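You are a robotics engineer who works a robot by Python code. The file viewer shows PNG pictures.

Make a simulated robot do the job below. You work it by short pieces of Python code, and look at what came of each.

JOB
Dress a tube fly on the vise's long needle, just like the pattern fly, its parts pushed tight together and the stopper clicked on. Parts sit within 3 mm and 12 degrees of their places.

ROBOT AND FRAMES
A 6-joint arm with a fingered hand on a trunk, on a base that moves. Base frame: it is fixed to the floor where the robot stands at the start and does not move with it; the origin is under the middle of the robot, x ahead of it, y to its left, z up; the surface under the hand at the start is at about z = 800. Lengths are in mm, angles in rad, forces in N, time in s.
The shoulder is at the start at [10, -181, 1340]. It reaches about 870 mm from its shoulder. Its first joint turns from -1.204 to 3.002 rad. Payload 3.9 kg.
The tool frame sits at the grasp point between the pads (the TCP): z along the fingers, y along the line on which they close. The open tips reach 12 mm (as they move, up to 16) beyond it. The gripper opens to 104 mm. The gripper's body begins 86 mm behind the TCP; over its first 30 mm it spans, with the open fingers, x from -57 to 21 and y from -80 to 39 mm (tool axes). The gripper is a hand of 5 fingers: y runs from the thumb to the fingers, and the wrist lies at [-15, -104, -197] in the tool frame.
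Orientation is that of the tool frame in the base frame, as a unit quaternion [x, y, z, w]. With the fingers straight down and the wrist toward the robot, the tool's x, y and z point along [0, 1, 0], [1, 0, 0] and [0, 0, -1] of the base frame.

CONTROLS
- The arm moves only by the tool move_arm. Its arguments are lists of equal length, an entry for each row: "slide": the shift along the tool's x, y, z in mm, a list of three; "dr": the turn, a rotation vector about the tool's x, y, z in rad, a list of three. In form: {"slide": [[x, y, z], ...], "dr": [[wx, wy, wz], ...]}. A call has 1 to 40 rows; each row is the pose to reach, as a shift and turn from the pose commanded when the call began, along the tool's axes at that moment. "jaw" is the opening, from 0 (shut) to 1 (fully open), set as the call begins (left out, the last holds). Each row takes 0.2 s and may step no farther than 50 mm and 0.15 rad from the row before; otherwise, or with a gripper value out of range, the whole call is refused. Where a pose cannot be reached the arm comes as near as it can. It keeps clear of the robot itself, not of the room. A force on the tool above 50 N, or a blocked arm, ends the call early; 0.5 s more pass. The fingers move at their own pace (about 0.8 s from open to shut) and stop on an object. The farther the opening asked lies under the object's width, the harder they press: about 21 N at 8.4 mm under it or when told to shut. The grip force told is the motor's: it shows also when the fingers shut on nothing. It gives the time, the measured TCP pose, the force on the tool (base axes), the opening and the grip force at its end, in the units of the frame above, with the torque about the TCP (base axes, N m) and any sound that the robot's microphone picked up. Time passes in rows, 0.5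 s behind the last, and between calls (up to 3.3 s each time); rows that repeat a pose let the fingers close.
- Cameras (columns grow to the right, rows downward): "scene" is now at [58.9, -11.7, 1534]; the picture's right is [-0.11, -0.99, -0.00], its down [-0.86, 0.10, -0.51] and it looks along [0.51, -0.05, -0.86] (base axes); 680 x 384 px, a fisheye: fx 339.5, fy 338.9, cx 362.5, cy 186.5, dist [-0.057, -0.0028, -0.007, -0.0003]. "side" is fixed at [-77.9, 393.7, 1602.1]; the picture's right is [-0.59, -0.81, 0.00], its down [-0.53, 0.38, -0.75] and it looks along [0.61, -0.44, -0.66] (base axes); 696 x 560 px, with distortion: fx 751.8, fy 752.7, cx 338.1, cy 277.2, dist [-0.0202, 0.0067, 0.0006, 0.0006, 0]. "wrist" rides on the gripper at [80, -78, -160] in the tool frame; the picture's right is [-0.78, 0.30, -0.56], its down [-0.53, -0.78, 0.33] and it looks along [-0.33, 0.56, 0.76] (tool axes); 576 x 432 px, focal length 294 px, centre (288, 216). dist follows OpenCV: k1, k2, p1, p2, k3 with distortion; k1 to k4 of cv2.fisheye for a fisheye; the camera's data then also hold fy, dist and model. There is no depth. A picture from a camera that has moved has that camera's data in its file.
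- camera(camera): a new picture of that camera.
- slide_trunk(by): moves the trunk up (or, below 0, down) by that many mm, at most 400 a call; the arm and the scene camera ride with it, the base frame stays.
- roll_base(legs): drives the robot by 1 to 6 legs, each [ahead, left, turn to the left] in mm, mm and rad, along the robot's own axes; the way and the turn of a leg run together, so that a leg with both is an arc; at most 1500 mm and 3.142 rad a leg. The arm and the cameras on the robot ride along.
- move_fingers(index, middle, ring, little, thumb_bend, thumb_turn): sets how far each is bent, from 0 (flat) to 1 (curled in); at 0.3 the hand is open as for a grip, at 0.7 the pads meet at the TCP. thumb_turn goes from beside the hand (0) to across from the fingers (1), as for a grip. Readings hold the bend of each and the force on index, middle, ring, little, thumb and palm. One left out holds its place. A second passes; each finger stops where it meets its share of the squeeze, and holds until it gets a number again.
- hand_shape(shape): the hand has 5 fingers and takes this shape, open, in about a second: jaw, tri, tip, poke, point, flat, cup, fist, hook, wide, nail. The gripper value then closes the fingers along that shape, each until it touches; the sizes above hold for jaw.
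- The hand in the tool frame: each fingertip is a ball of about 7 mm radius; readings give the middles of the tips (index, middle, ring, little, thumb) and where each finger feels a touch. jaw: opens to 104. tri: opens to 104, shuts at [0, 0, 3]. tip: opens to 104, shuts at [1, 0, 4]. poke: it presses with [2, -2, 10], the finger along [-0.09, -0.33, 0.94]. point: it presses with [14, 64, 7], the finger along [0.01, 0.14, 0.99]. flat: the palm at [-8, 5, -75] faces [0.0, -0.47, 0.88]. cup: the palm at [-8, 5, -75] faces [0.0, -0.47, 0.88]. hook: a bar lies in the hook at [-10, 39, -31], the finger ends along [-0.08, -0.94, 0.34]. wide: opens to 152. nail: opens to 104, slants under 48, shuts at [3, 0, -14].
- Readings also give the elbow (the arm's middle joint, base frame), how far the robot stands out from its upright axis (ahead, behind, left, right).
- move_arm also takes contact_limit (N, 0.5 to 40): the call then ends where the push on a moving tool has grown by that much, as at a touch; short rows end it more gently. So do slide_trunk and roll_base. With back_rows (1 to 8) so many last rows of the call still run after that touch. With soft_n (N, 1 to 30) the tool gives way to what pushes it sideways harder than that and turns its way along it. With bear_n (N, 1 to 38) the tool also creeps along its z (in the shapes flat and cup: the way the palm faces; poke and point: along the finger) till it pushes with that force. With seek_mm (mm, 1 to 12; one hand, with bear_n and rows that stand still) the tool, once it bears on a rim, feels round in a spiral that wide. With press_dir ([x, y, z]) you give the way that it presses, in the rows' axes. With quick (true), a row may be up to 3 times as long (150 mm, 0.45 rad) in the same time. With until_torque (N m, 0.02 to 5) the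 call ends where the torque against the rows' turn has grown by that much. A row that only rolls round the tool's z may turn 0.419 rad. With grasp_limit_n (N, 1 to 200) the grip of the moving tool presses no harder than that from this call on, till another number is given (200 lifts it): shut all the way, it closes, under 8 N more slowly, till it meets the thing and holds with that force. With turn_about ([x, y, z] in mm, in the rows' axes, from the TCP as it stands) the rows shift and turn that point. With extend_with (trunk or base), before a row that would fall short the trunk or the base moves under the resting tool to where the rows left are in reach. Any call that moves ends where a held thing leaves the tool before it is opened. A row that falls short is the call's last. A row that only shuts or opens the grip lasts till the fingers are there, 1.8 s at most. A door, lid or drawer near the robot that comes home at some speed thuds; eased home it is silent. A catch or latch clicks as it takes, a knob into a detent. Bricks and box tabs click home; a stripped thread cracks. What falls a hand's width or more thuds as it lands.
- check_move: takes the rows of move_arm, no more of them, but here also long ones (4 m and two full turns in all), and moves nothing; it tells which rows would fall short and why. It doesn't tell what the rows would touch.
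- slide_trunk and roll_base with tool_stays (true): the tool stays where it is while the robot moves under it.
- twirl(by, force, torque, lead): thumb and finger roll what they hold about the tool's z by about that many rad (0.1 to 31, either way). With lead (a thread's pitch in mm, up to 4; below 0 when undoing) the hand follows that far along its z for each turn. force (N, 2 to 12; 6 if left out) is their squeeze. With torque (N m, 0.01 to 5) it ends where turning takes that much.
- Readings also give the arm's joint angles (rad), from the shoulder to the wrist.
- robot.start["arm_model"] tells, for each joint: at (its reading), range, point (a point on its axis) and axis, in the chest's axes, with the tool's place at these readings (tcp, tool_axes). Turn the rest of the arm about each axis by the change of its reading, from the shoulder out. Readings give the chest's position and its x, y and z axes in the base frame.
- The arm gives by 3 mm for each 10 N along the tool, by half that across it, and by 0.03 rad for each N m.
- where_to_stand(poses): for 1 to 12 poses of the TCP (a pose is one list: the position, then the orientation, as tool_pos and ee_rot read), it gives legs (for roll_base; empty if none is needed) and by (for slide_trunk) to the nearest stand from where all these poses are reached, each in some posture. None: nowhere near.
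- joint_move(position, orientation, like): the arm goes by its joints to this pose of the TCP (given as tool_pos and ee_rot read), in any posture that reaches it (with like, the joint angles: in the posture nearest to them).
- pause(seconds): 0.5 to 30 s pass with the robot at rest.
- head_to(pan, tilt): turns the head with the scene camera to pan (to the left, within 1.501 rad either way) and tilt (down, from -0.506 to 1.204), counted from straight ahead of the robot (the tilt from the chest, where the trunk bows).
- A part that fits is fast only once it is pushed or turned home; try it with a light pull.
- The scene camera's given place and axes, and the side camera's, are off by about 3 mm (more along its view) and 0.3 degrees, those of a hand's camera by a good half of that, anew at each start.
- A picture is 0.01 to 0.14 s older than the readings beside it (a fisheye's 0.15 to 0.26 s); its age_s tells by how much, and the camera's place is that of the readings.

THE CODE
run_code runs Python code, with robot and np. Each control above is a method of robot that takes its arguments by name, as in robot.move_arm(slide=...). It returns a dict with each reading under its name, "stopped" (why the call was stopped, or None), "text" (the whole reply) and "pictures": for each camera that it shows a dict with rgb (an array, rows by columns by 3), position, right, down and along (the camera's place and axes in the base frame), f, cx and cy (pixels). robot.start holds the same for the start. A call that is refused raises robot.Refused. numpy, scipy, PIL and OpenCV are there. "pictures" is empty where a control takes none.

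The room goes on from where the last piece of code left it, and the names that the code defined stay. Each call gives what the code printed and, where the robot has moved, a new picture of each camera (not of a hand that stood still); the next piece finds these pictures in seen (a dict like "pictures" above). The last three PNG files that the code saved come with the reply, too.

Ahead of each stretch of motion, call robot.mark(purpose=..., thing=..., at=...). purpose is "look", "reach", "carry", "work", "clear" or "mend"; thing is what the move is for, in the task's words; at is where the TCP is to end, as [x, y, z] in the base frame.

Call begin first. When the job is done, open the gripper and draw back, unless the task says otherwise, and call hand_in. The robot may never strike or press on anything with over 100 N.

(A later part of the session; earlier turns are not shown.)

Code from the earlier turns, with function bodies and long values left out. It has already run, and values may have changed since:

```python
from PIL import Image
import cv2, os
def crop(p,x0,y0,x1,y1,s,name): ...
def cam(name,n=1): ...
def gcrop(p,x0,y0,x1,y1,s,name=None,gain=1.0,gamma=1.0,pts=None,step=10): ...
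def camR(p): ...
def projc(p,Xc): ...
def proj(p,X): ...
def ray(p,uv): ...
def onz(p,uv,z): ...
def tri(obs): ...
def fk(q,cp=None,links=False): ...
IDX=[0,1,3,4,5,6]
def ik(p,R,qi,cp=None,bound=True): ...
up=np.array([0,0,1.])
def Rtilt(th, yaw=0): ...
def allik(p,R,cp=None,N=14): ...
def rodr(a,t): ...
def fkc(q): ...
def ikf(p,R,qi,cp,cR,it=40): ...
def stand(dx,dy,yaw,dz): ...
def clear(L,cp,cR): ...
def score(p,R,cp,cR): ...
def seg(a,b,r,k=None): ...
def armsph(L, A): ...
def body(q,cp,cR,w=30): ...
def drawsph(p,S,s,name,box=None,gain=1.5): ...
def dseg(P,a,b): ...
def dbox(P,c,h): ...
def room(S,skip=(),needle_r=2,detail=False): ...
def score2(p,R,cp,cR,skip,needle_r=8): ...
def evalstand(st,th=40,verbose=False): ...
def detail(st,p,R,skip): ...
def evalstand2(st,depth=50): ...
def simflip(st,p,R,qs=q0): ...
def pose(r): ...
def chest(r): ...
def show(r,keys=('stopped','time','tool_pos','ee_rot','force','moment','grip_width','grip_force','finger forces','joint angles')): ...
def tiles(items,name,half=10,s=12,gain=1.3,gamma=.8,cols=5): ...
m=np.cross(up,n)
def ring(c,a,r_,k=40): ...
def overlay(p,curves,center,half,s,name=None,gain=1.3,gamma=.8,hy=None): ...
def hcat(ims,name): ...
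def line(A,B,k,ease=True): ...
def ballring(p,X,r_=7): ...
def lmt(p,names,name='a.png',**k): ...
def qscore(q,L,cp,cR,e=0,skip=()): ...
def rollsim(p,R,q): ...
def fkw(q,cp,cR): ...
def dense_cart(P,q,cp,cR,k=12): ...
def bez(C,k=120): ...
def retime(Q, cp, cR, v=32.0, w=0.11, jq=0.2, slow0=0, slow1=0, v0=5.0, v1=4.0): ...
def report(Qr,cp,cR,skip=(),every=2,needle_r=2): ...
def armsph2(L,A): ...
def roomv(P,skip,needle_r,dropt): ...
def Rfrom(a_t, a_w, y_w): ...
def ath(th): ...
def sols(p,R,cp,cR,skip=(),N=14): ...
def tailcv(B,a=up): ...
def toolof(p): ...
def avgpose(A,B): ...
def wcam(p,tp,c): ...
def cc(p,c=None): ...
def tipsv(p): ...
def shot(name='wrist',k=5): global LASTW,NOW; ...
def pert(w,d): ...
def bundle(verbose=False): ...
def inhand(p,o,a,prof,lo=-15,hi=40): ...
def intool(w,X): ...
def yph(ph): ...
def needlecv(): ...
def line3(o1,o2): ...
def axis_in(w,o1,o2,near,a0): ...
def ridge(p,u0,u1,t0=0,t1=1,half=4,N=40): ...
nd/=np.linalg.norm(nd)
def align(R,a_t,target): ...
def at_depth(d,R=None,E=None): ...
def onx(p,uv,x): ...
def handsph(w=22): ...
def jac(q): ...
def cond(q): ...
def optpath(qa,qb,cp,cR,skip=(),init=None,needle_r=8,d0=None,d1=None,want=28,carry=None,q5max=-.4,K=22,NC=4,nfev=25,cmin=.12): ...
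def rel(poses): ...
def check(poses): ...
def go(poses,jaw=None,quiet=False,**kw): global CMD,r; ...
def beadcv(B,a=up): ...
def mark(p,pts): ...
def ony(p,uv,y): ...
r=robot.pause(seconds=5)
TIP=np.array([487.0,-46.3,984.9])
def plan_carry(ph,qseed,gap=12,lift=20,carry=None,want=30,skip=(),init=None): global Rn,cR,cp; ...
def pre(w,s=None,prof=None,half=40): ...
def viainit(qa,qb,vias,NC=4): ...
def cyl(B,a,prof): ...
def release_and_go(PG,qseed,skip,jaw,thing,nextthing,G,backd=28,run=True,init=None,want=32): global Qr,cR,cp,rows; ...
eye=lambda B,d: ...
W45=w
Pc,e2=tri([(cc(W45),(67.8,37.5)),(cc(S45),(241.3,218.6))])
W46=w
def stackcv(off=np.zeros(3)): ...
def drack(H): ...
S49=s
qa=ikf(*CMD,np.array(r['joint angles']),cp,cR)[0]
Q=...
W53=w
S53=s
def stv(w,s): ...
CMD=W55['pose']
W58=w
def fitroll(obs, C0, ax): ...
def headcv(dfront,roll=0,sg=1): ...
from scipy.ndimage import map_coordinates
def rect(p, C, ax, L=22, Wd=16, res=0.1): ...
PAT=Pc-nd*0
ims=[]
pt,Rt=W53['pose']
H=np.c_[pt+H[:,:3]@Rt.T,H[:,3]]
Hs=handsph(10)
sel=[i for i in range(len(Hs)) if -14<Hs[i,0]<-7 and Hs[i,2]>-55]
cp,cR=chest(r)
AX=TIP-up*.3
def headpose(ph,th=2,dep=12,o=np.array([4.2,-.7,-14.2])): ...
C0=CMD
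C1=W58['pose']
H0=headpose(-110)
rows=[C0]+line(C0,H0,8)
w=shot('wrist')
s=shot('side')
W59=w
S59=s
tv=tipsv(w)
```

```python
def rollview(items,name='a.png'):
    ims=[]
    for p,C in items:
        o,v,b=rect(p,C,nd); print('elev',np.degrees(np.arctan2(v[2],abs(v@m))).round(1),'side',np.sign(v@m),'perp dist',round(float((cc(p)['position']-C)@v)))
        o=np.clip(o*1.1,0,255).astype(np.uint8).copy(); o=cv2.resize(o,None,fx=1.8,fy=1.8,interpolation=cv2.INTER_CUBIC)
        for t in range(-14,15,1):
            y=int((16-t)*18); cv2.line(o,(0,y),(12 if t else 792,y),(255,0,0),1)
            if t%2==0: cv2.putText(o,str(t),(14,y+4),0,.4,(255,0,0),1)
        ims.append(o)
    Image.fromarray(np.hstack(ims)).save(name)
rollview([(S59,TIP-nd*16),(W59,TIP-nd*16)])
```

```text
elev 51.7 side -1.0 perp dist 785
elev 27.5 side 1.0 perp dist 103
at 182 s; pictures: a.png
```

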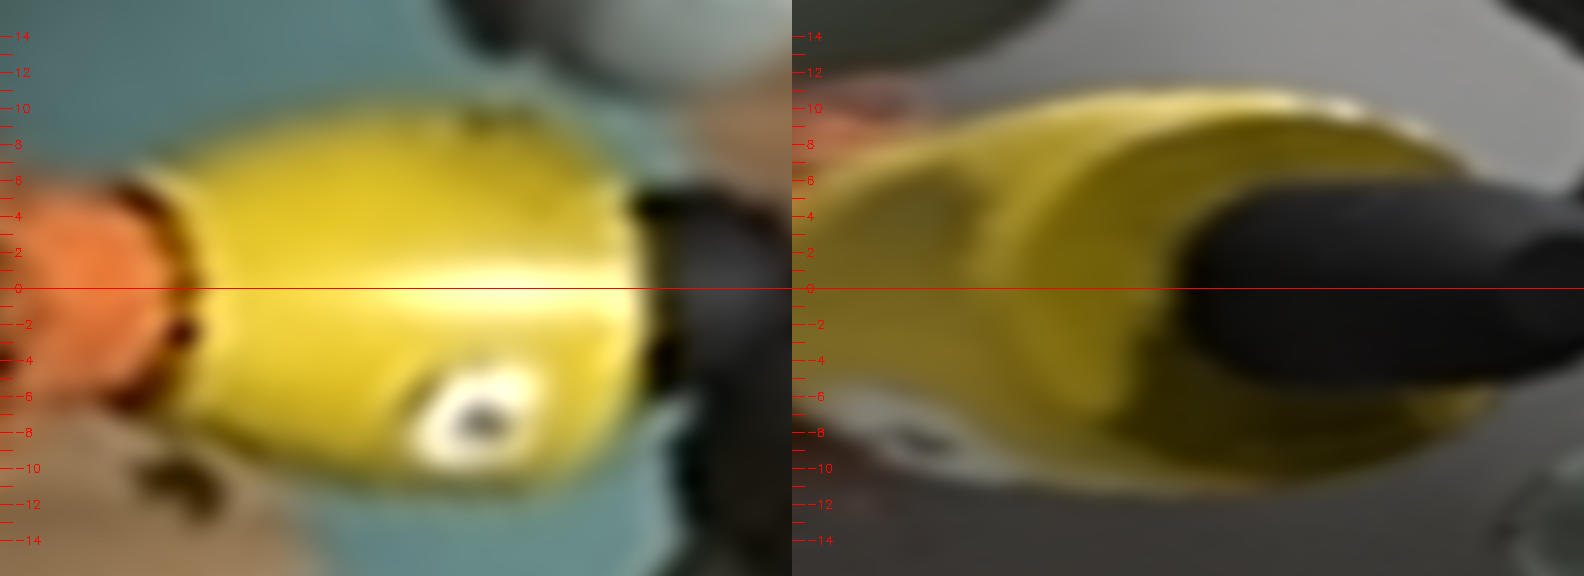

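```python
CMD=W59['pose']
rows=[H0]*7+[headpose(p_) for p_ in (-108.5,-105,-101,-97.5,-95.5,-95.5)]
check(rows)
robot.mark(purpose='mend',thing='yellow head',at=[float(x) for x in rows[-1][0]])
go(rows,jaw=0,grasp_limit_n=4)
w=shot('wrist'); s=shot('side'); W60=w; S60=s
print('axis in tool',intool(w,AX-nd*12))
rollview([(S60,TIP-nd*16),(W60,TIP-nd*16)])
hcat([overlay(w,[],TIP-nd*12,40,10,gain=1.6),overlay(s,[],TIP-nd*12,28,14,gain=1.2)],'b.png')
```

```text
max steps 0.6 0.07
every row is in reach
{'stopped': None, 'time': 185.3, 'tool_pos': [478.4, -20.7, 983.1], 'ee_rot': [0.706, 0.012, -0.079, -0.704], 'force': [-2.2, -0.2, 0.7], 'moment': [0.0, 0.01, -0.03], 'grip_width': 16.6, 'grip_force': 4.2, 'finger forces': [3.8, 0.1, 0.1, 0.0, 3.8, 0.0], 'joint angles': [-0.538, 1.468, 0.0, 1.421, 2.609, -1.148, 1.304]}
tips [2.3, 13.5, -13.2] [3.2, -19.5, -15.1]
  > touch: [[3.3, 9.3, -13.1], -, -, -, [4.0, -13.1, -15.6]]
  > joints allow a turn about the tool's z of: [0.698, -0.175]
err [-0.53  0.25 -1.29] [ 1.79 -1.13 -3.31]
axis in tool [  4.21  -1.99 -14.29]
elev 51.7 side -1.0 perp dist 785
elev 41.6 side 1.0 perp dist 102
at 185 s; pictures: scene, wrist, side, a.png, b.png
```

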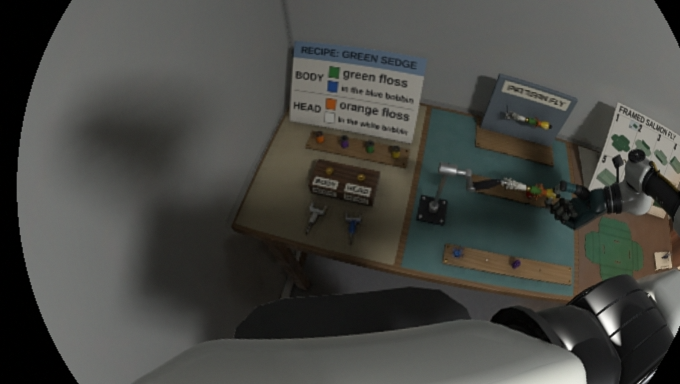

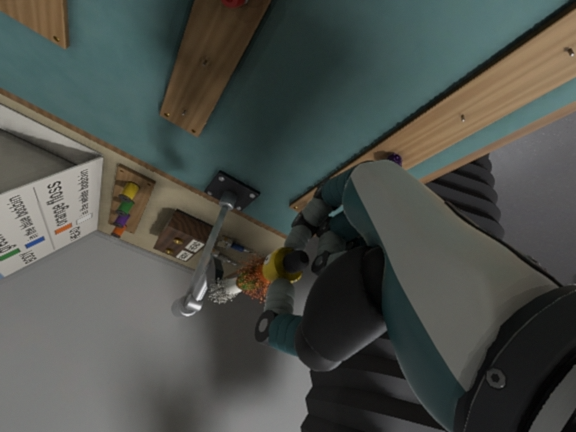

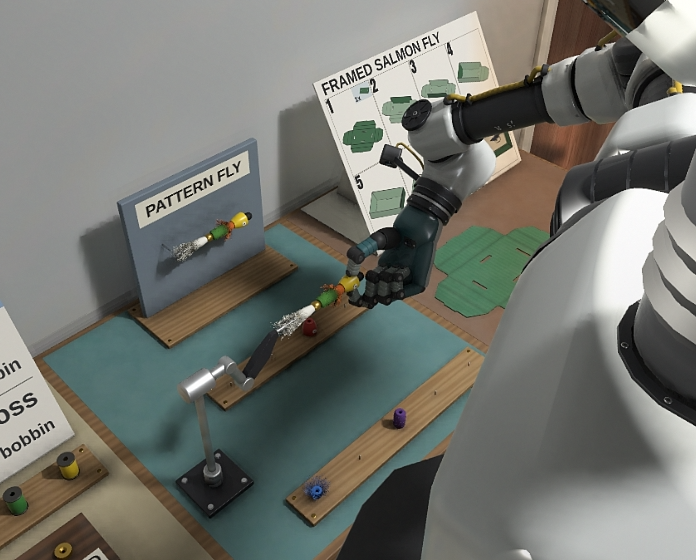

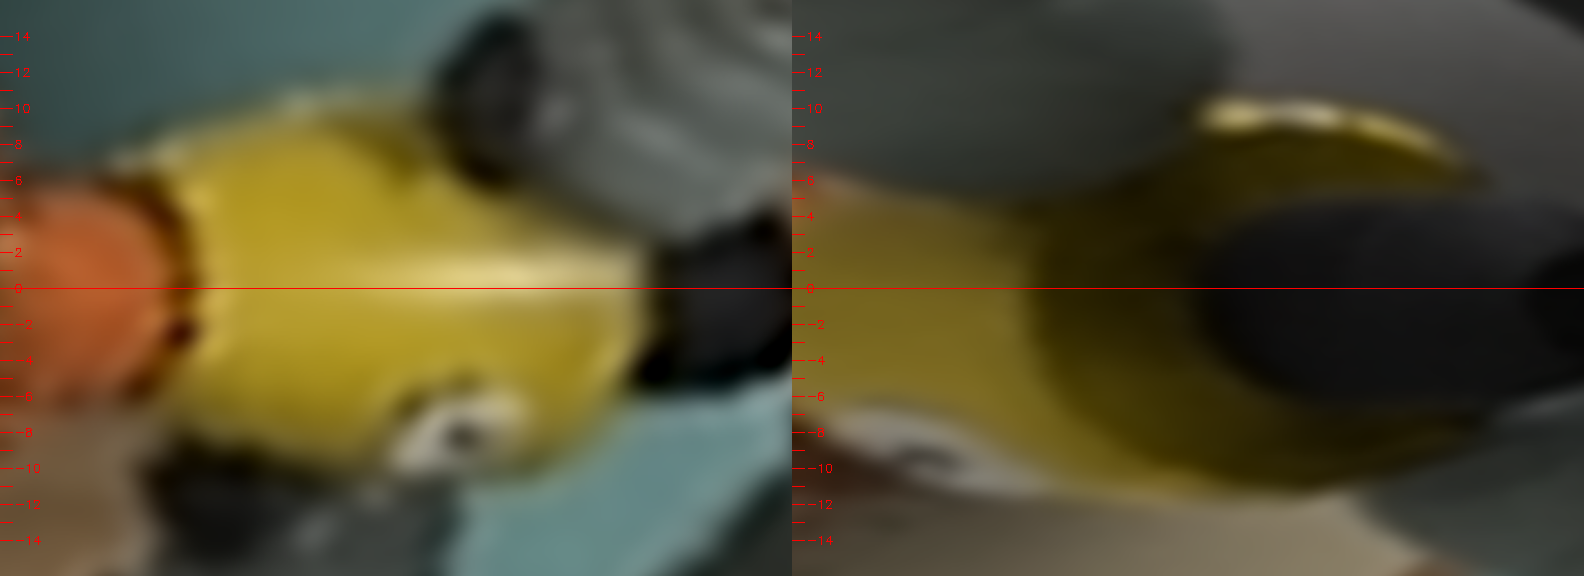

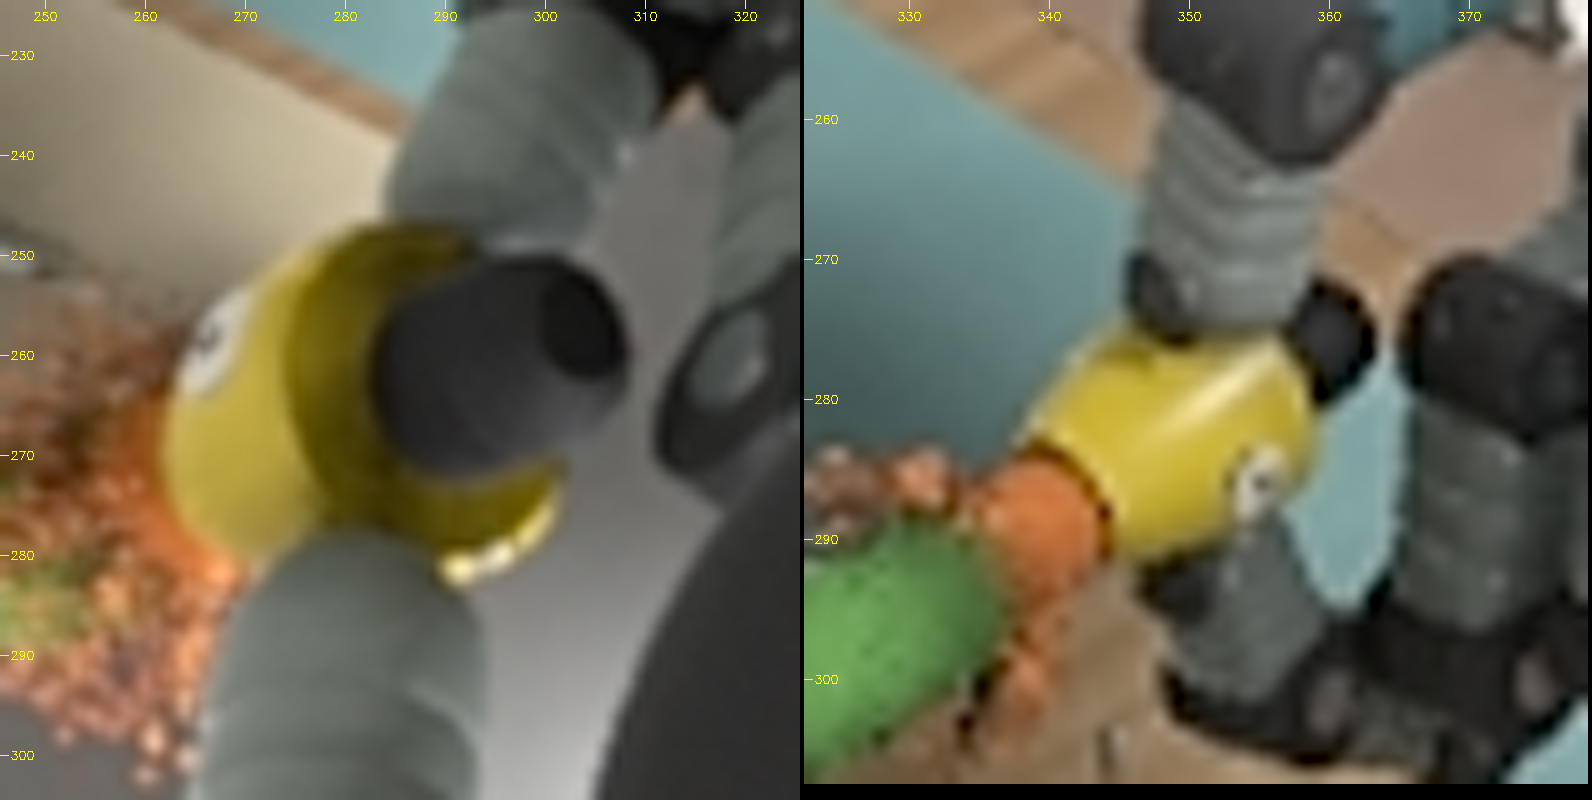

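```python
sh=-m*.8
rows=[(headpose(p_)[0]+sh*k,headpose(p_)[1]) for p_,k in ((-94,.5),(-92.3,1),(-91.5,1))]
check(rows)
robot.mark(purpose='mend',thing='yellow head',at=[float(x) for x in rows[-1][0]])
go(rows)
robot.mark(purpose='clear',thing='yellow head',at=[float(x) for x in rows[-1][0]])
go([CMD],jaw=.36)
w=shot('wrist'); s=shot('side'); W61=w; S61=s
print('axis in tool',intool(w,AX-nd*12))
rollview([(S61,TIP-nd*16),(W61,TIP-nd*16)])
hcat([overlay(w,[],TIP-nd*12,40,10,gain=1.6),overlay(s,[],TIP-nd*12,28,14,gain=1.2)],'b.png')
```

```text
max steps 0.4 0.03
every row is in reach
{'stopped': None, 'time': 186.6, 'tool_pos': [476.8, -21.6, 984.1], 'ee_rot': [-0.703, -0.036, 0.056, 0.708], 'force': [-0.1, 0.2, 0.1], 'moment': [0.01, -0.02, 0.01], 'grip_width': 16.5, 'grip_force': 4.0, 'finger forces': [4.3, 0.0, 0.1, 0.0, 3.0, 0.0], 'joint angles': [-0.62, 1.524, 0.0, 1.424, 2.73, -1.079, 1.168]}
tips [2.3, 13.5, -13.2] [3.2, -19.5, -15.1]
  > touch: [[4.3, 8.8, -13.2], -, -, -, [4.2, -13.3, -15.2]]
  > joints allow a turn about the tool's z of: [0.698, 0.0]
err [-1.37 -0.53 -0.03] [ 4.58  2.05 -1.79]
{'stopped': None, 'time': 188.0, 'tool_pos': [478.9, -21.4, 984.2], 'ee_rot': [-0.704, -0.037, 0.056, 0.707], 'force': [0.3, -0.1, 0.1], 'moment': [-0.02, 0.02, -0.01], 'grip_width': 37.2, 'grip_force': 0.1, 'finger forces': [0.0, 0.1, 0.0, 0.0, 0.1, 0.0], 'joint angles': [-0.621, 1.529, 0.0, 1.422, 2.735, -1.08, 1.164]}
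tips [0.6, 25.6, -14.7] [1.0, -27.2, -14.5]
  > mean force: [-0.07, -0.05, -0.46]
  > joints allow a turn about the tool's z of: [0.698, 0.0]
err [ 0.73 -0.33  0.07] [ 1.87  0.45 -0.35]
axis in tool [  4.6   -0.13 -13.12]
elev 51.7 side -1.0 perp dist 785
elev 46.3 side 1.0 perp dist 103
at 188 s; pictures: scene, wrist, side, a.png, b.png
```

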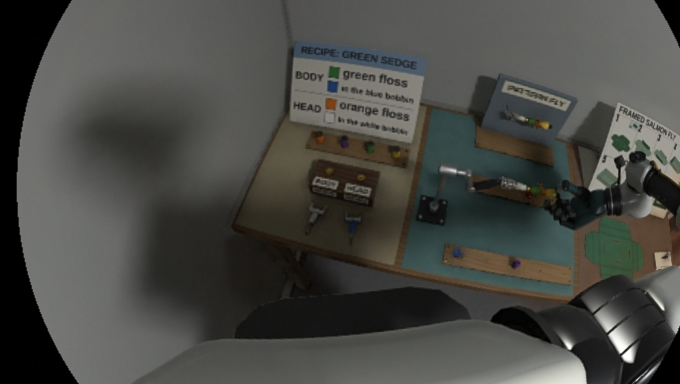

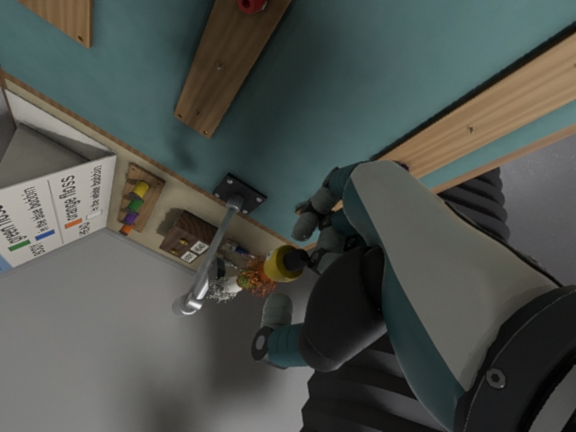

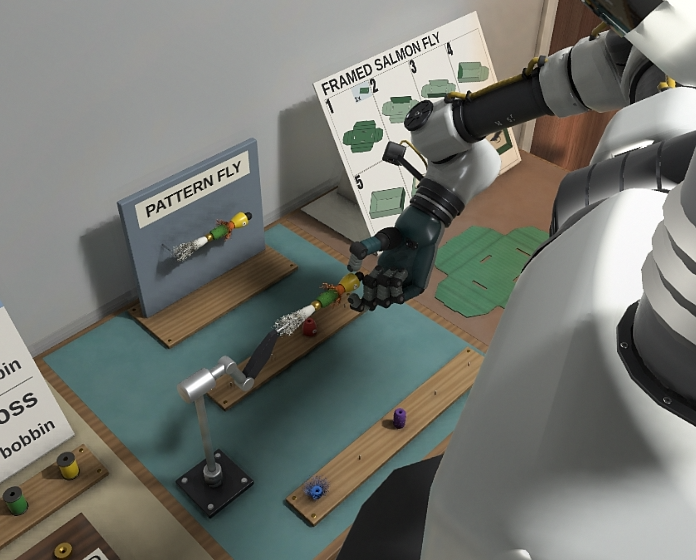

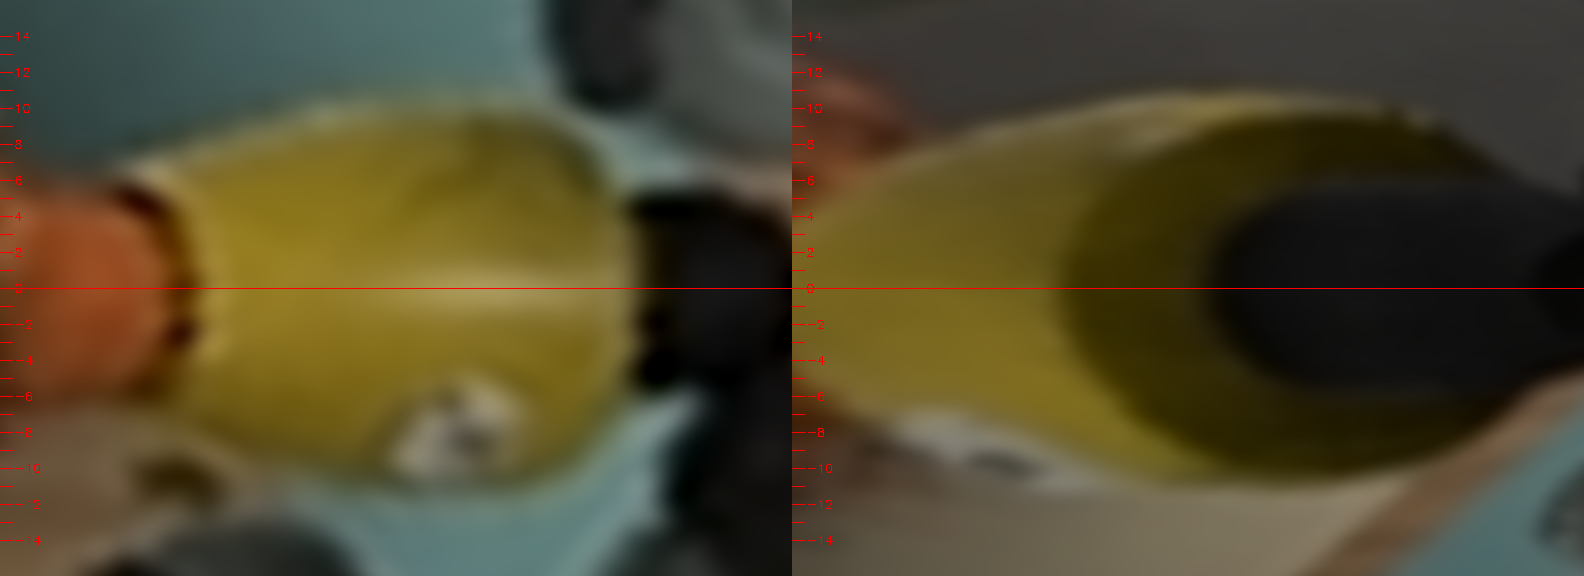

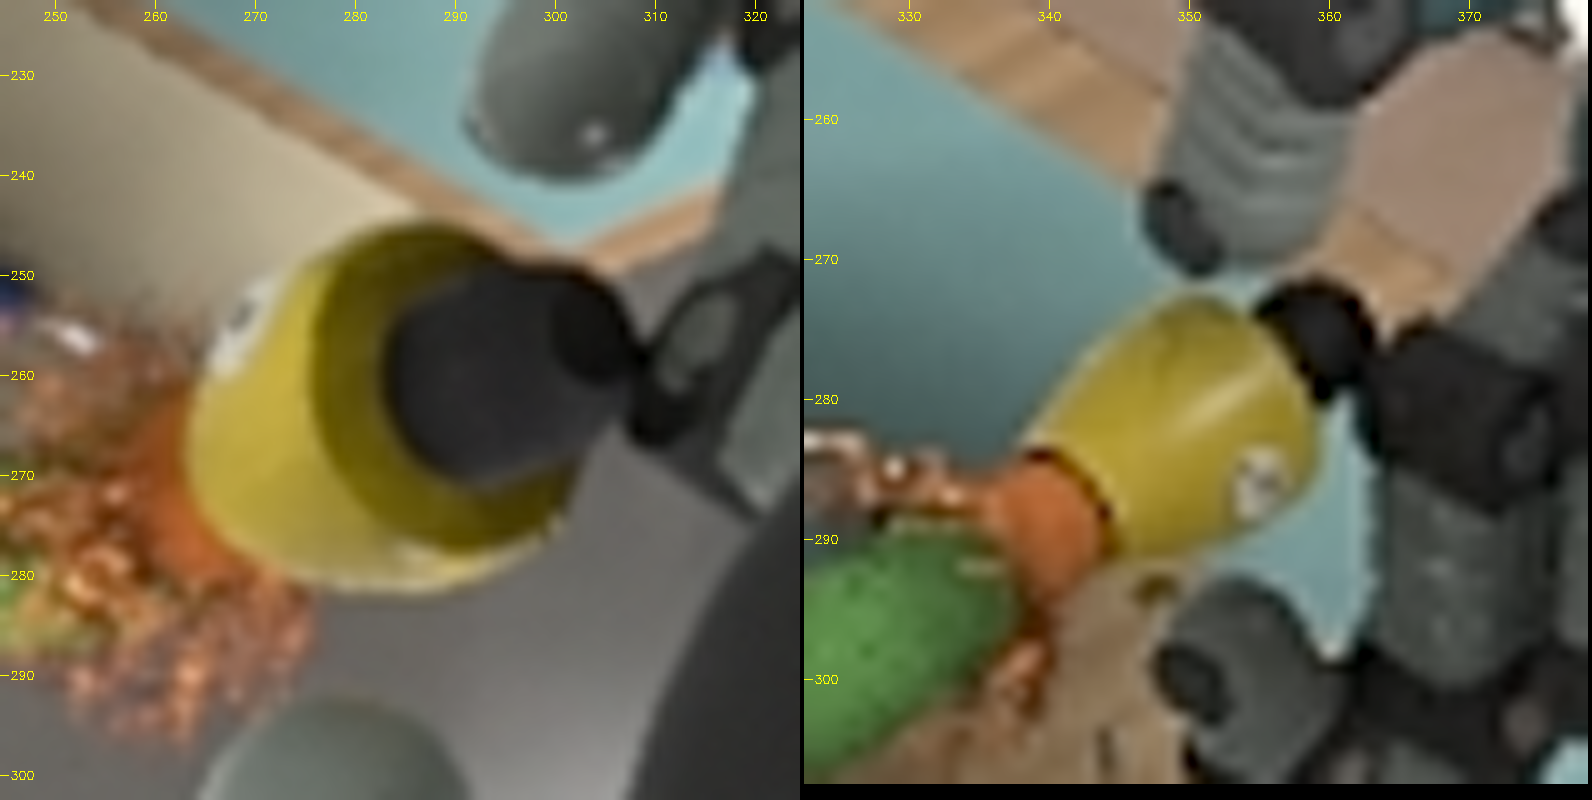

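```python
CMD=W61['pose']; P0,R0=CMD
d1=nd-R0[:,0]*.15; d1/=np.linalg.norm(d1)
A=(P0+d1*38,R0)
Rb=Rfrom(ath(-4),nd,yph(-105)); Bp=(A[0]+nd*45-m*55+up*45,Rb)
cp,cR=chest(r); qa=ikf(*CMD,np.array(r['joint angles']),cp,cR)[0]
Q=dense_cart([CMD,A,Bp],qa,cp,cR); report(Q,cp,cR,(),every=4,needle_r=11); print(min(abs(cond(q)) for q in Q))
rows1=[(P0+d1*d,R0) for d in (2,7,15,26,38)]; rows2=line(A,Bp,8)
check(rows1+rows2)
```

```text
Traceback (most recent call last):
  File "code141", line 5, in <module>
    cp,cR=chest(r); qa=ikf(*CMD,np.array(r['joint angles']),cp,cR)[0]
                       ~~~^^^^^^^^^^^^^^^^^^^^^^^^^^^^^^^^^^^^^^^^
  File "code8", line 18, in ikf
    a,B,L,A=fkc(q); e=np.r_[pc-a,300*Rot.from_matrix(Rc@B.T).as_rotvec()]
            ~~~^^^
  File "code8", line 12, in fkc
    L.append(R@pts_[i]+t); A.append(R@AX[i])
                                    ~^~~~~~
ValueError: matmul: Input operand 1 does not have enough dimensions (has 0, gufunc core with signature (n?,k),(k,m?)->(n?,m?) requires 1)
at 188 s; pictures: none, as the robot has not moved
```

```python
AX=np.array(robot.start['arm_model']['axis'],float); nn=np.linalg.norm(AX,axis=1,keepdims=True); AX=AX/np.where(nn>0,nn,1)
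cp,cR=chest(r); print(fkw(np.array(r['joint angles']),cp,cR)[0],r['tool_pos'])
qa=ikf(*CMD,np.array(r['joint angles']),cp,cR)[0]
Q=dense_cart([CMD,A,Bp],qa,cp,cR); report(Q,cp,cR,(),every=4,needle_r=11); print(min(abs(cond(q)) for q in Q))
rows1=[(P0+d1*d,R0) for d in (2,7,15,26,38)]; rows2=line(A,Bp,8)
check(rows1+rows2)
```

```text
[477.06 -20.3  986.83] [478.9, -21.4, 984.2]
0 [479. -25. 985.] [-0.58  1.49  1.4   2.68 -1.11  1.19] torso 509 arm needle 97.6 hand needle -2.2
4 [479. -38. 985.] [-0.59  1.49  1.36  2.69 -1.15  1.17] torso 509 arm needle 108.9 hand needle -0.9
8 [479. -51. 985.] [-0.58  1.48  1.32  2.69 -1.19  1.15] torso 509 arm needle 120.4 hand needle 6.1
12 [475. -64. 988.] [-0.61  1.5   1.28  2.72 -1.23  1.12] torso 510 arm needle 134.5 hand needle 16.5
16 [ 460.  -82. 1003.] [-0.81  1.65  1.21  2.94 -1.32  1.01] torso 512 arm needle 155.9 hand needle 35.6
20 [ 451.  -89. 1011.] [-0.76  1.63  1.2   2.86 -1.4   1.07] torso 512 arm needle 163.3 hand needle 46.2
23 [ 446.  -86. 1009.] [-0.6   1.53  1.23  2.66 -1.47  1.22] torso 510 arm needle 157.8 hand needle 46.5
2.5010683659149676e-16
max steps 15.4 0.047
would fall short: row 9, 10, 11, 12, 13 (row 9: joint 4 at its end (1 is at the shoulder); short by 16.0 mm and 0.052 rad; no clear posture reaches the last pose from here; it does with the base -71.0 mm ahead and -71.0 to the left; it does with the tool turned by [0.244, 0.052, -0.07] rad about the base axes; with extend_with the robot looks for a place from which the rows are in reach)
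at 188 s; pictures: scene, wrist, side
```

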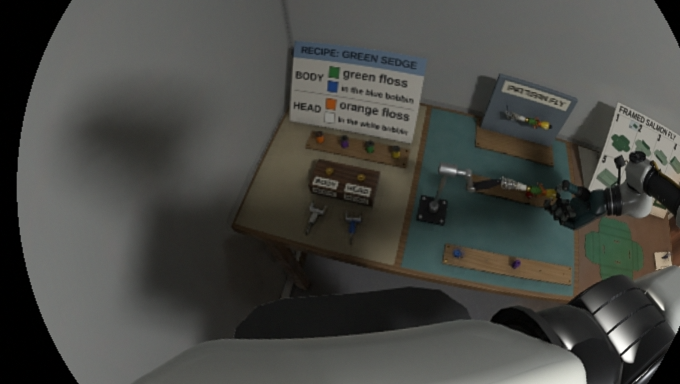

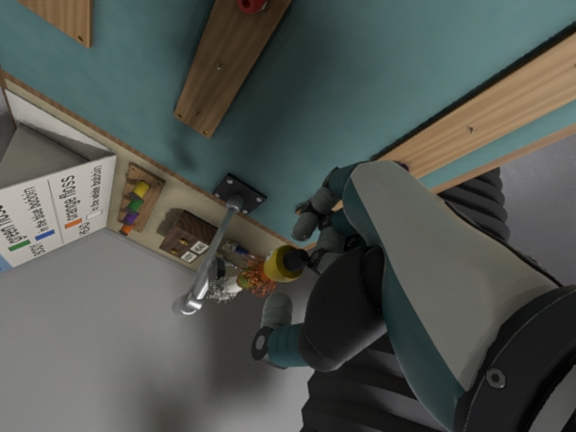

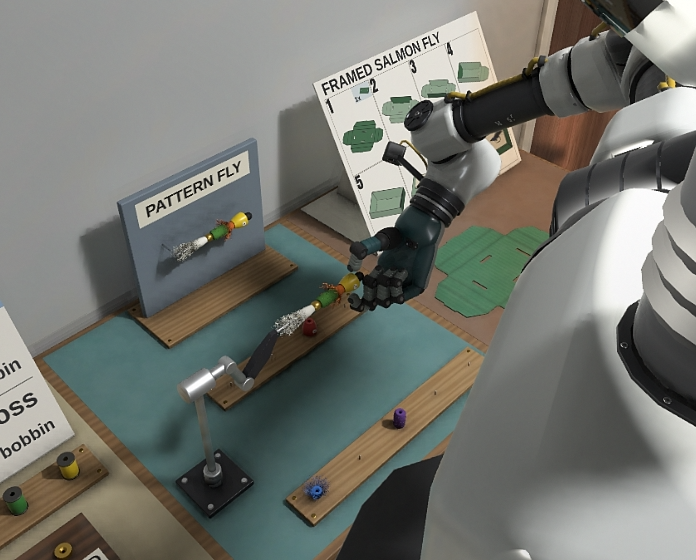

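```python
Rb=Rfrom(ath(-25),nd,yph(-92)); Bp=(A[0]+nd*75-m*35+up*0,Rb)
Q=dense_cart([CMD,A,Bp],qa,cp,cR); report(Q,cp,cR,(),every=4,needle_r=11); print(min(abs(cond(q)) for q in Q))
rows2=line(A,Bp,7)
check(rows1+rows2)
```

```text
0 [479. -25. 985.] [-0.58  1.49  1.4   2.68 -1.11  1.19] torso 509 arm needle 97.6 hand needle -2.2
4 [479. -38. 985.] [-0.59  1.49  1.36  2.69 -1.15  1.17] torso 509 arm needle 108.9 hand needle -0.9
8 [479. -51. 985.] [-0.58  1.48  1.32  2.69 -1.19  1.15] torso 509 arm needle 120.4 hand needle 6.1
12 [478. -67. 985.] [-0.51  1.43  1.26  2.59 -1.29  1.16] torso 506 arm needle 134.9 hand needle 19.3
16 [470. -93. 985.] [-0.23  1.28  1.1   2.29 -1.6   1.15] torso 496 arm needle 156.9 hand needle 43.6
20 [ 463. -120.  984.] [ 0.04  1.15  0.9   1.98 -1.9   1.04] torso 485 arm needle 176.7 hand needle 68.6
23 [ 457. -140.  984.] [ 0.3   1.06  0.67  1.65 -2.1   0.86] torso 478 arm needle 189.7 hand needle 87.4
0.07029085248872576
max steps 17.6 0.101
would fall short: row 12 (row 12: joint 5 at its end (1 is at the shoulder); short by 6.0 mm and 0.035 rad; the last pose is in reach with the trunk moved by -50.0 mm; with extend_with the robot looks for a place from which the rows are in reach)
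at 188 s; pictures: scene, wrist, side
```

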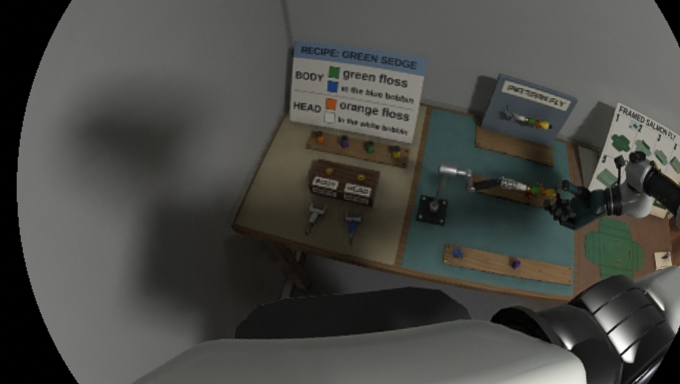

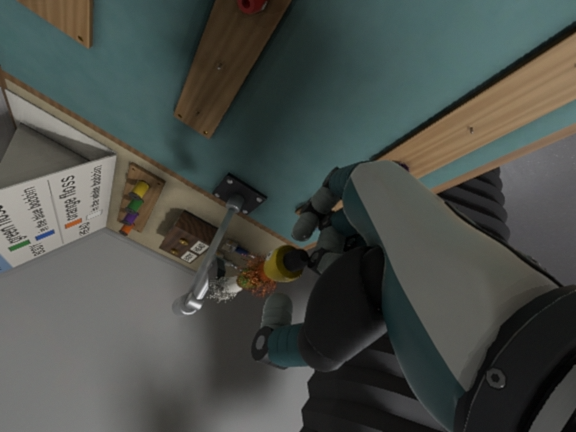

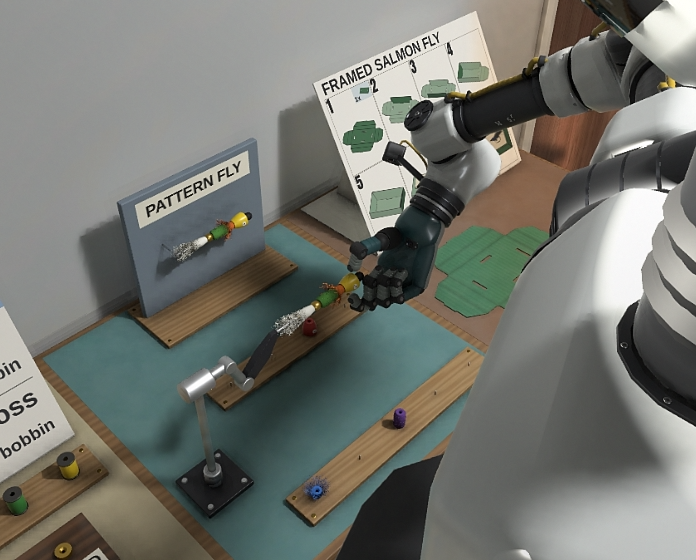

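```python
Rb=Rfrom(ath(-13),nd,yph(-91)); Bp=(A[0]+nd*80-m*55,Rb)
Q=dense_cart([CMD,A,Bp],qa,cp,cR); report(Q,cp,cR,(),every=6,needle_r=11); print(min(abs(cond(q)) for q in Q))
rows2=line(A,Bp,6)
sl,dr=rel(rows1+rows2); t=robot.check_move(slide=sl,dr=dr)['text']; print(t.split('\n')[0])
if t.startswith('every row'):
    robot.mark(purpose='clear',thing='tube fly',at=[float(x) for x in Bp[0]])
    go(rows1)
    go(rows2,jaw=.8)
    w=shot('wrist'); s=shot('side',8); W62=w; S62=s
    hcat([overlay(s,[],TIP-nd*55,58,7,gain=1.),overlay(s,[],(212,237),50,8,gain=1.)],'b.png')
    rollview([(S62,TIP-nd*10),(W62,TIP-nd*10)])
```

```text
0 [479. -25. 985.] [-0.58  1.49  1.4   2.68 -1.11  1.19] torso 509 arm needle 97.6 hand needle -2.2
6 [479. -44. 985.] [-0.59  1.49  1.34  2.69 -1.17  1.16] torso 509 arm needle 114.6 hand needle 2.0
12 [476. -67. 985.] [-0.56  1.46  1.26  2.66 -1.26  1.12] torso 508 arm needle 135.7 hand needle 20.2
18 [ 455. -111.  984.] [-0.44  1.38  1.11  2.49 -1.5   1.05] torso 503 arm needle 174.5 hand needle 64.3
23 [ 438. -148.  984.] [-0.29  1.3   0.96  2.3  -1.72  0.96] torso 498 arm needle 205.5 hand needle 102.5
0.09552874367059021
every row is in reach
{'stopped': None, 'time': 189.5, 'tool_pos': [478.6, -58.7, 984.1], 'ee_rot': [-0.704, -0.037, 0.056, 0.707], 'force': [0.1, -0.4, -0.4], 'moment': [0.0, 0.0, 0.02], 'grip_width': 37.3, 'grip_force': 0.1, 'finger forces': [0.1, 0.0, 0.1, 0.1, 0.1, 0.0], 'joint angles': [-0.642, 1.524, 0.0, 1.302, 2.765, -1.183, 1.091]}
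tips [0.6, 25.6, -14.7] [1.0, -27.2, -14.5]
  > joints allow a turn about the tool's z of: [0.698, 0.0]
err [-0.79  1.36 -0.6 ] [-0.22  0.07  0.93]
{'stopped': None, 'time': 191.3, 'tool_pos': [437.4, -147.7, 982.4], 'ee_rot': [-0.691, -0.132, 0.142, 0.697], 'force': [-0.8, -0.5, 0.1], 'moment': [0.03, 0.03, 0.02], 'grip_width': 86.3, 'grip_force': 0.0, 'finger forces': [0.0, 0.0, 0.0, 0.0, 0.0, 0.0], 'joint angles': [-0.342, 1.325, 0.0, 0.984, 2.349, -1.684, 0.948]}
tips [0.5, 49.0, 4.0] [0.2, -49.8, 3.6]
  > joints allow a turn about the tool's z of: [0.349, -0.698]
err [-0.99  0.1  -1.9 ] [ 3.48 -2.52 -3.96]
elev 51.7 side -1.0 perp dist 785
elev 56.1 side 1.0 perp dist 88
at 191 s; pictures: scene, wrist, side, b.png, a.png
```

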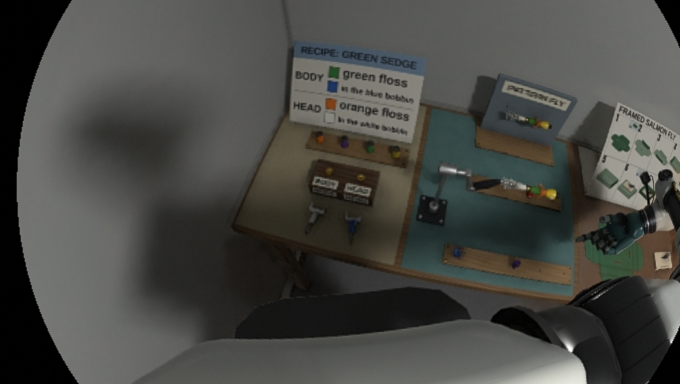

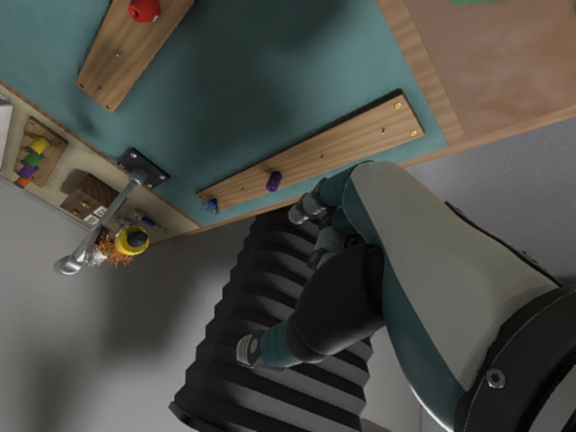

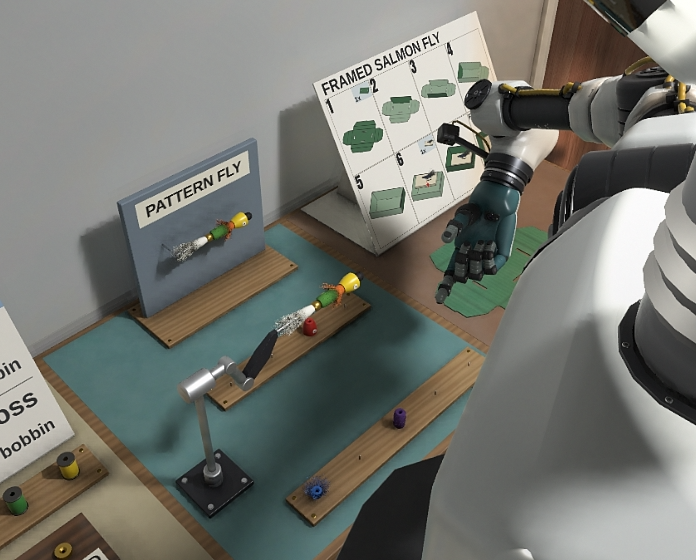

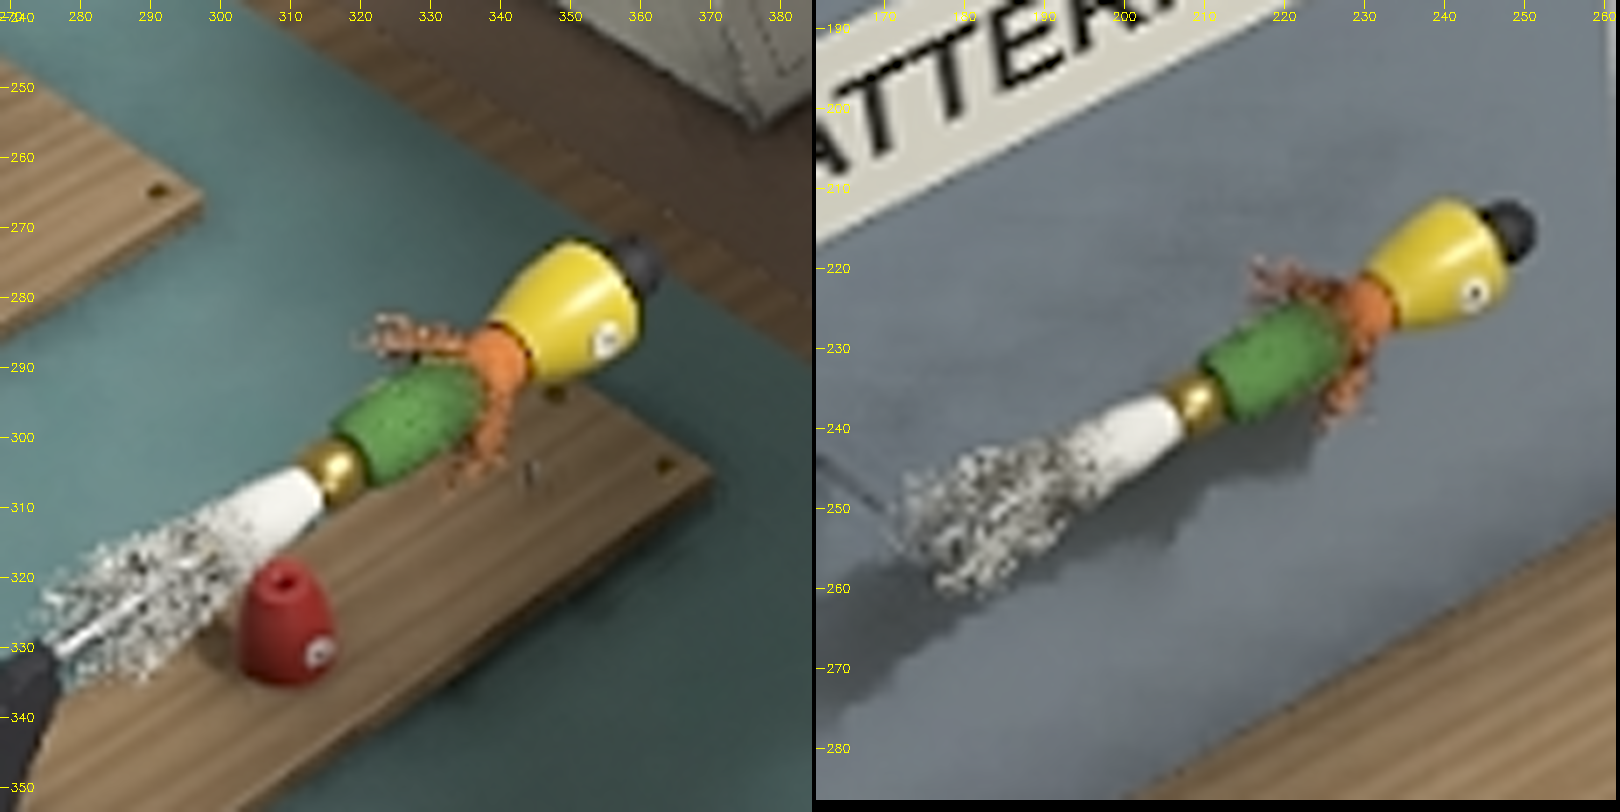

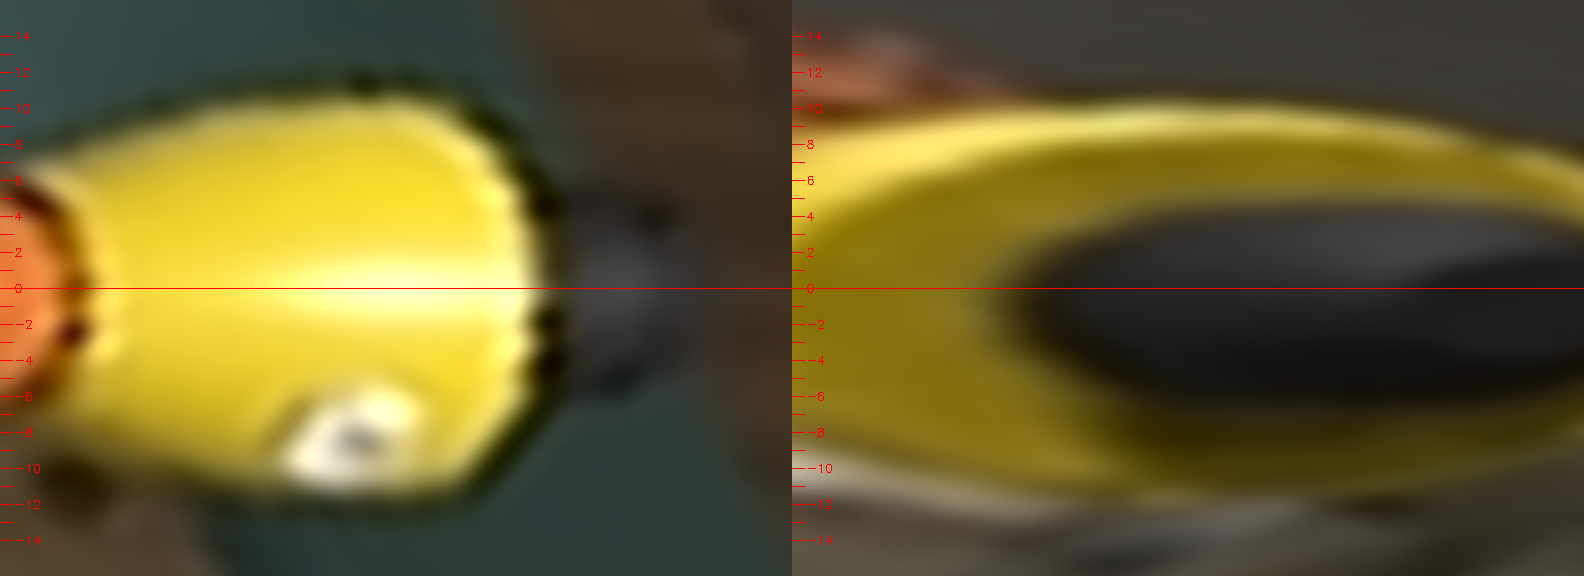

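```python
ims=[]
for C in (TIP-nd*50,PAT-nd*35.5):
    o,v,b=rect(S62,C,nd,L=70,Wd=20,res=.1); o=np.clip(o,0,255).astype(np.uint8).copy()
    for t in range(0,1400,50): cv2.line(o,(t,0),(t,25 if t%100==0 else 12),(255,0,0),1); cv2.line(o,(t,399),(t,375 if t%100==0 else 388),(255,0,0),1)
    ims.append(o)
Image.fromarray(np.vstack(ims)).save('a.png')
s0=robot.start['pictures']['side']['rgb']
Image.fromarray(np.hstack([s0,S62['rgb']])).resize((1740,700),Image.BICUBIC).save('b.png')
```

```text
at 191 s; pictures: a.png, b.png
```

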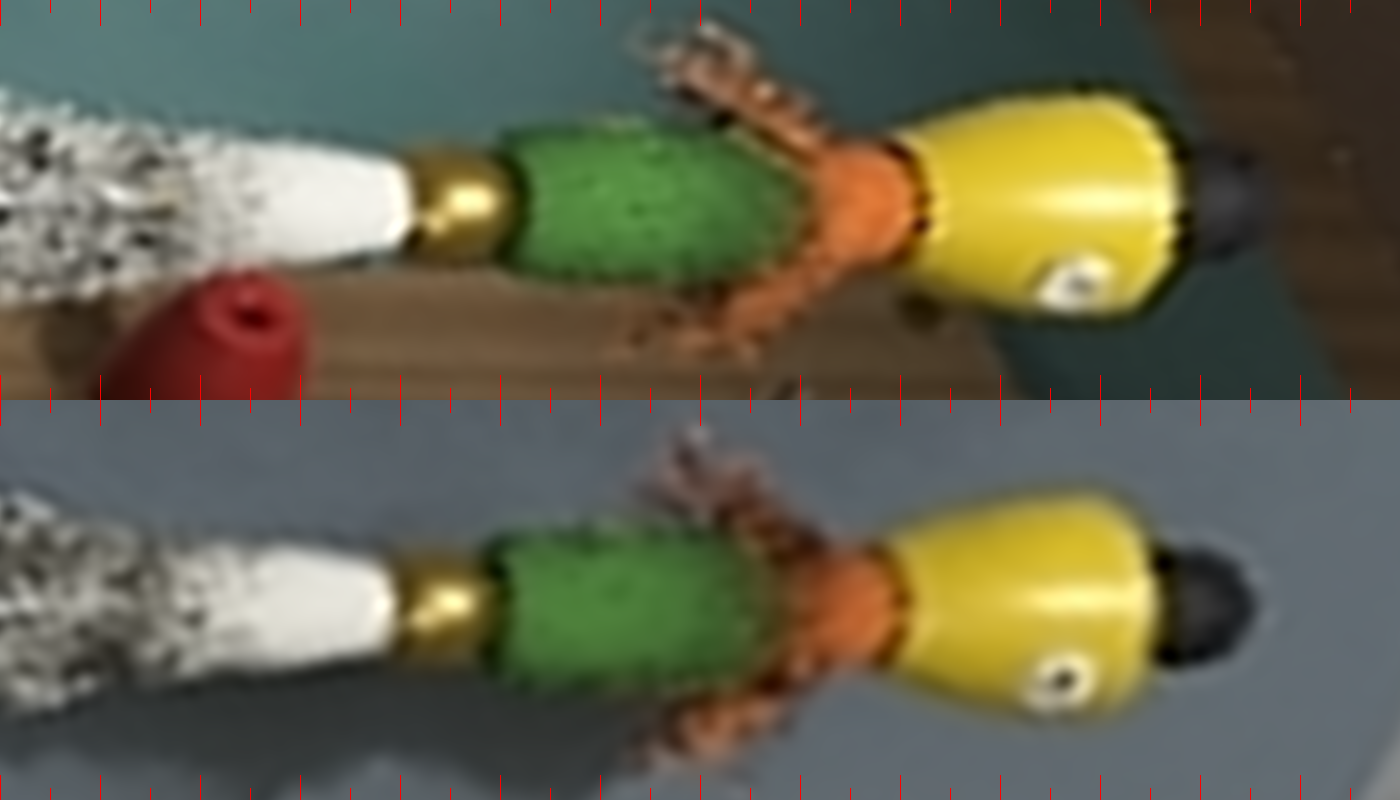

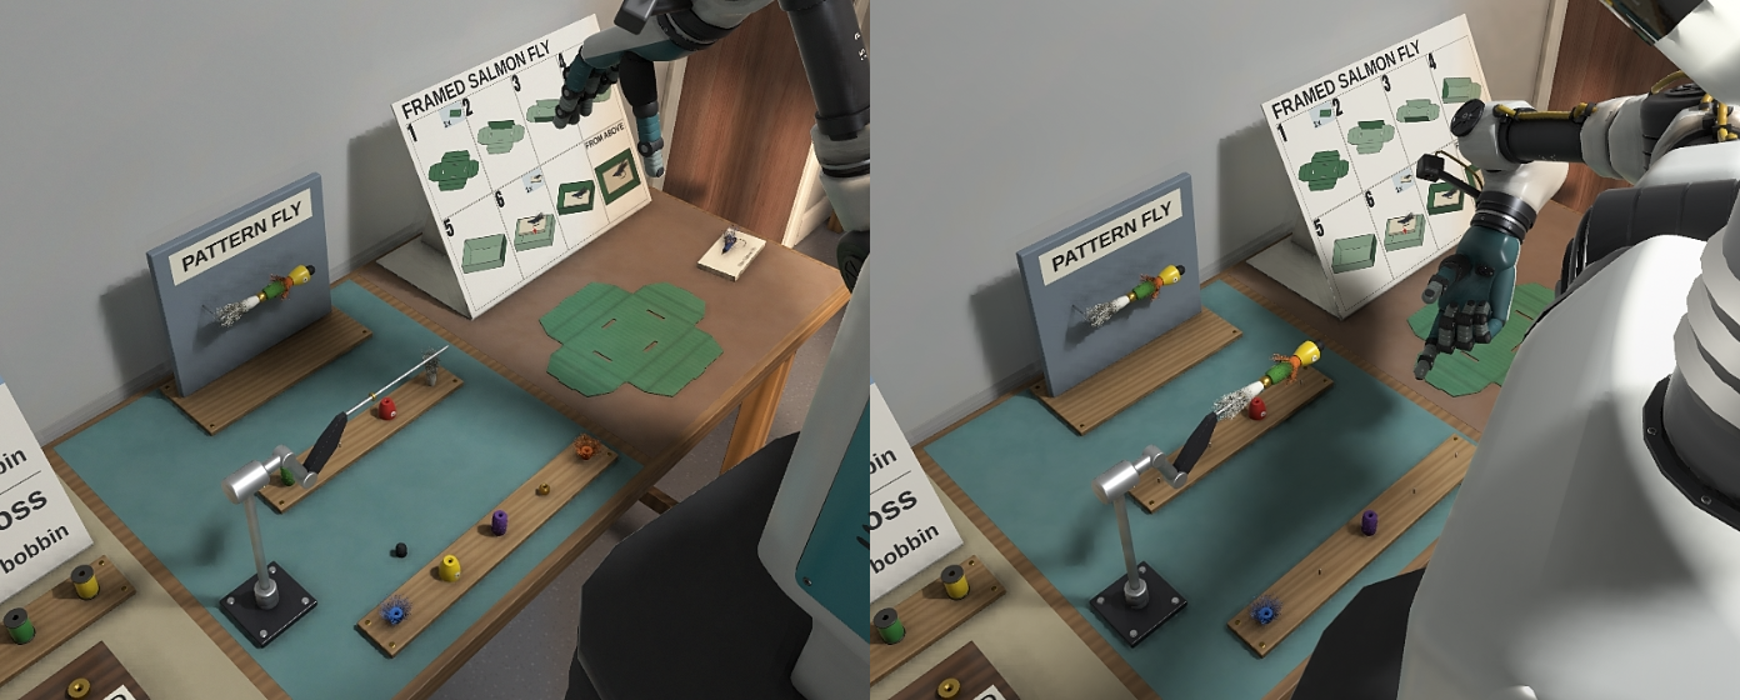

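Request:
hand_in()

```text
Handed in.
```

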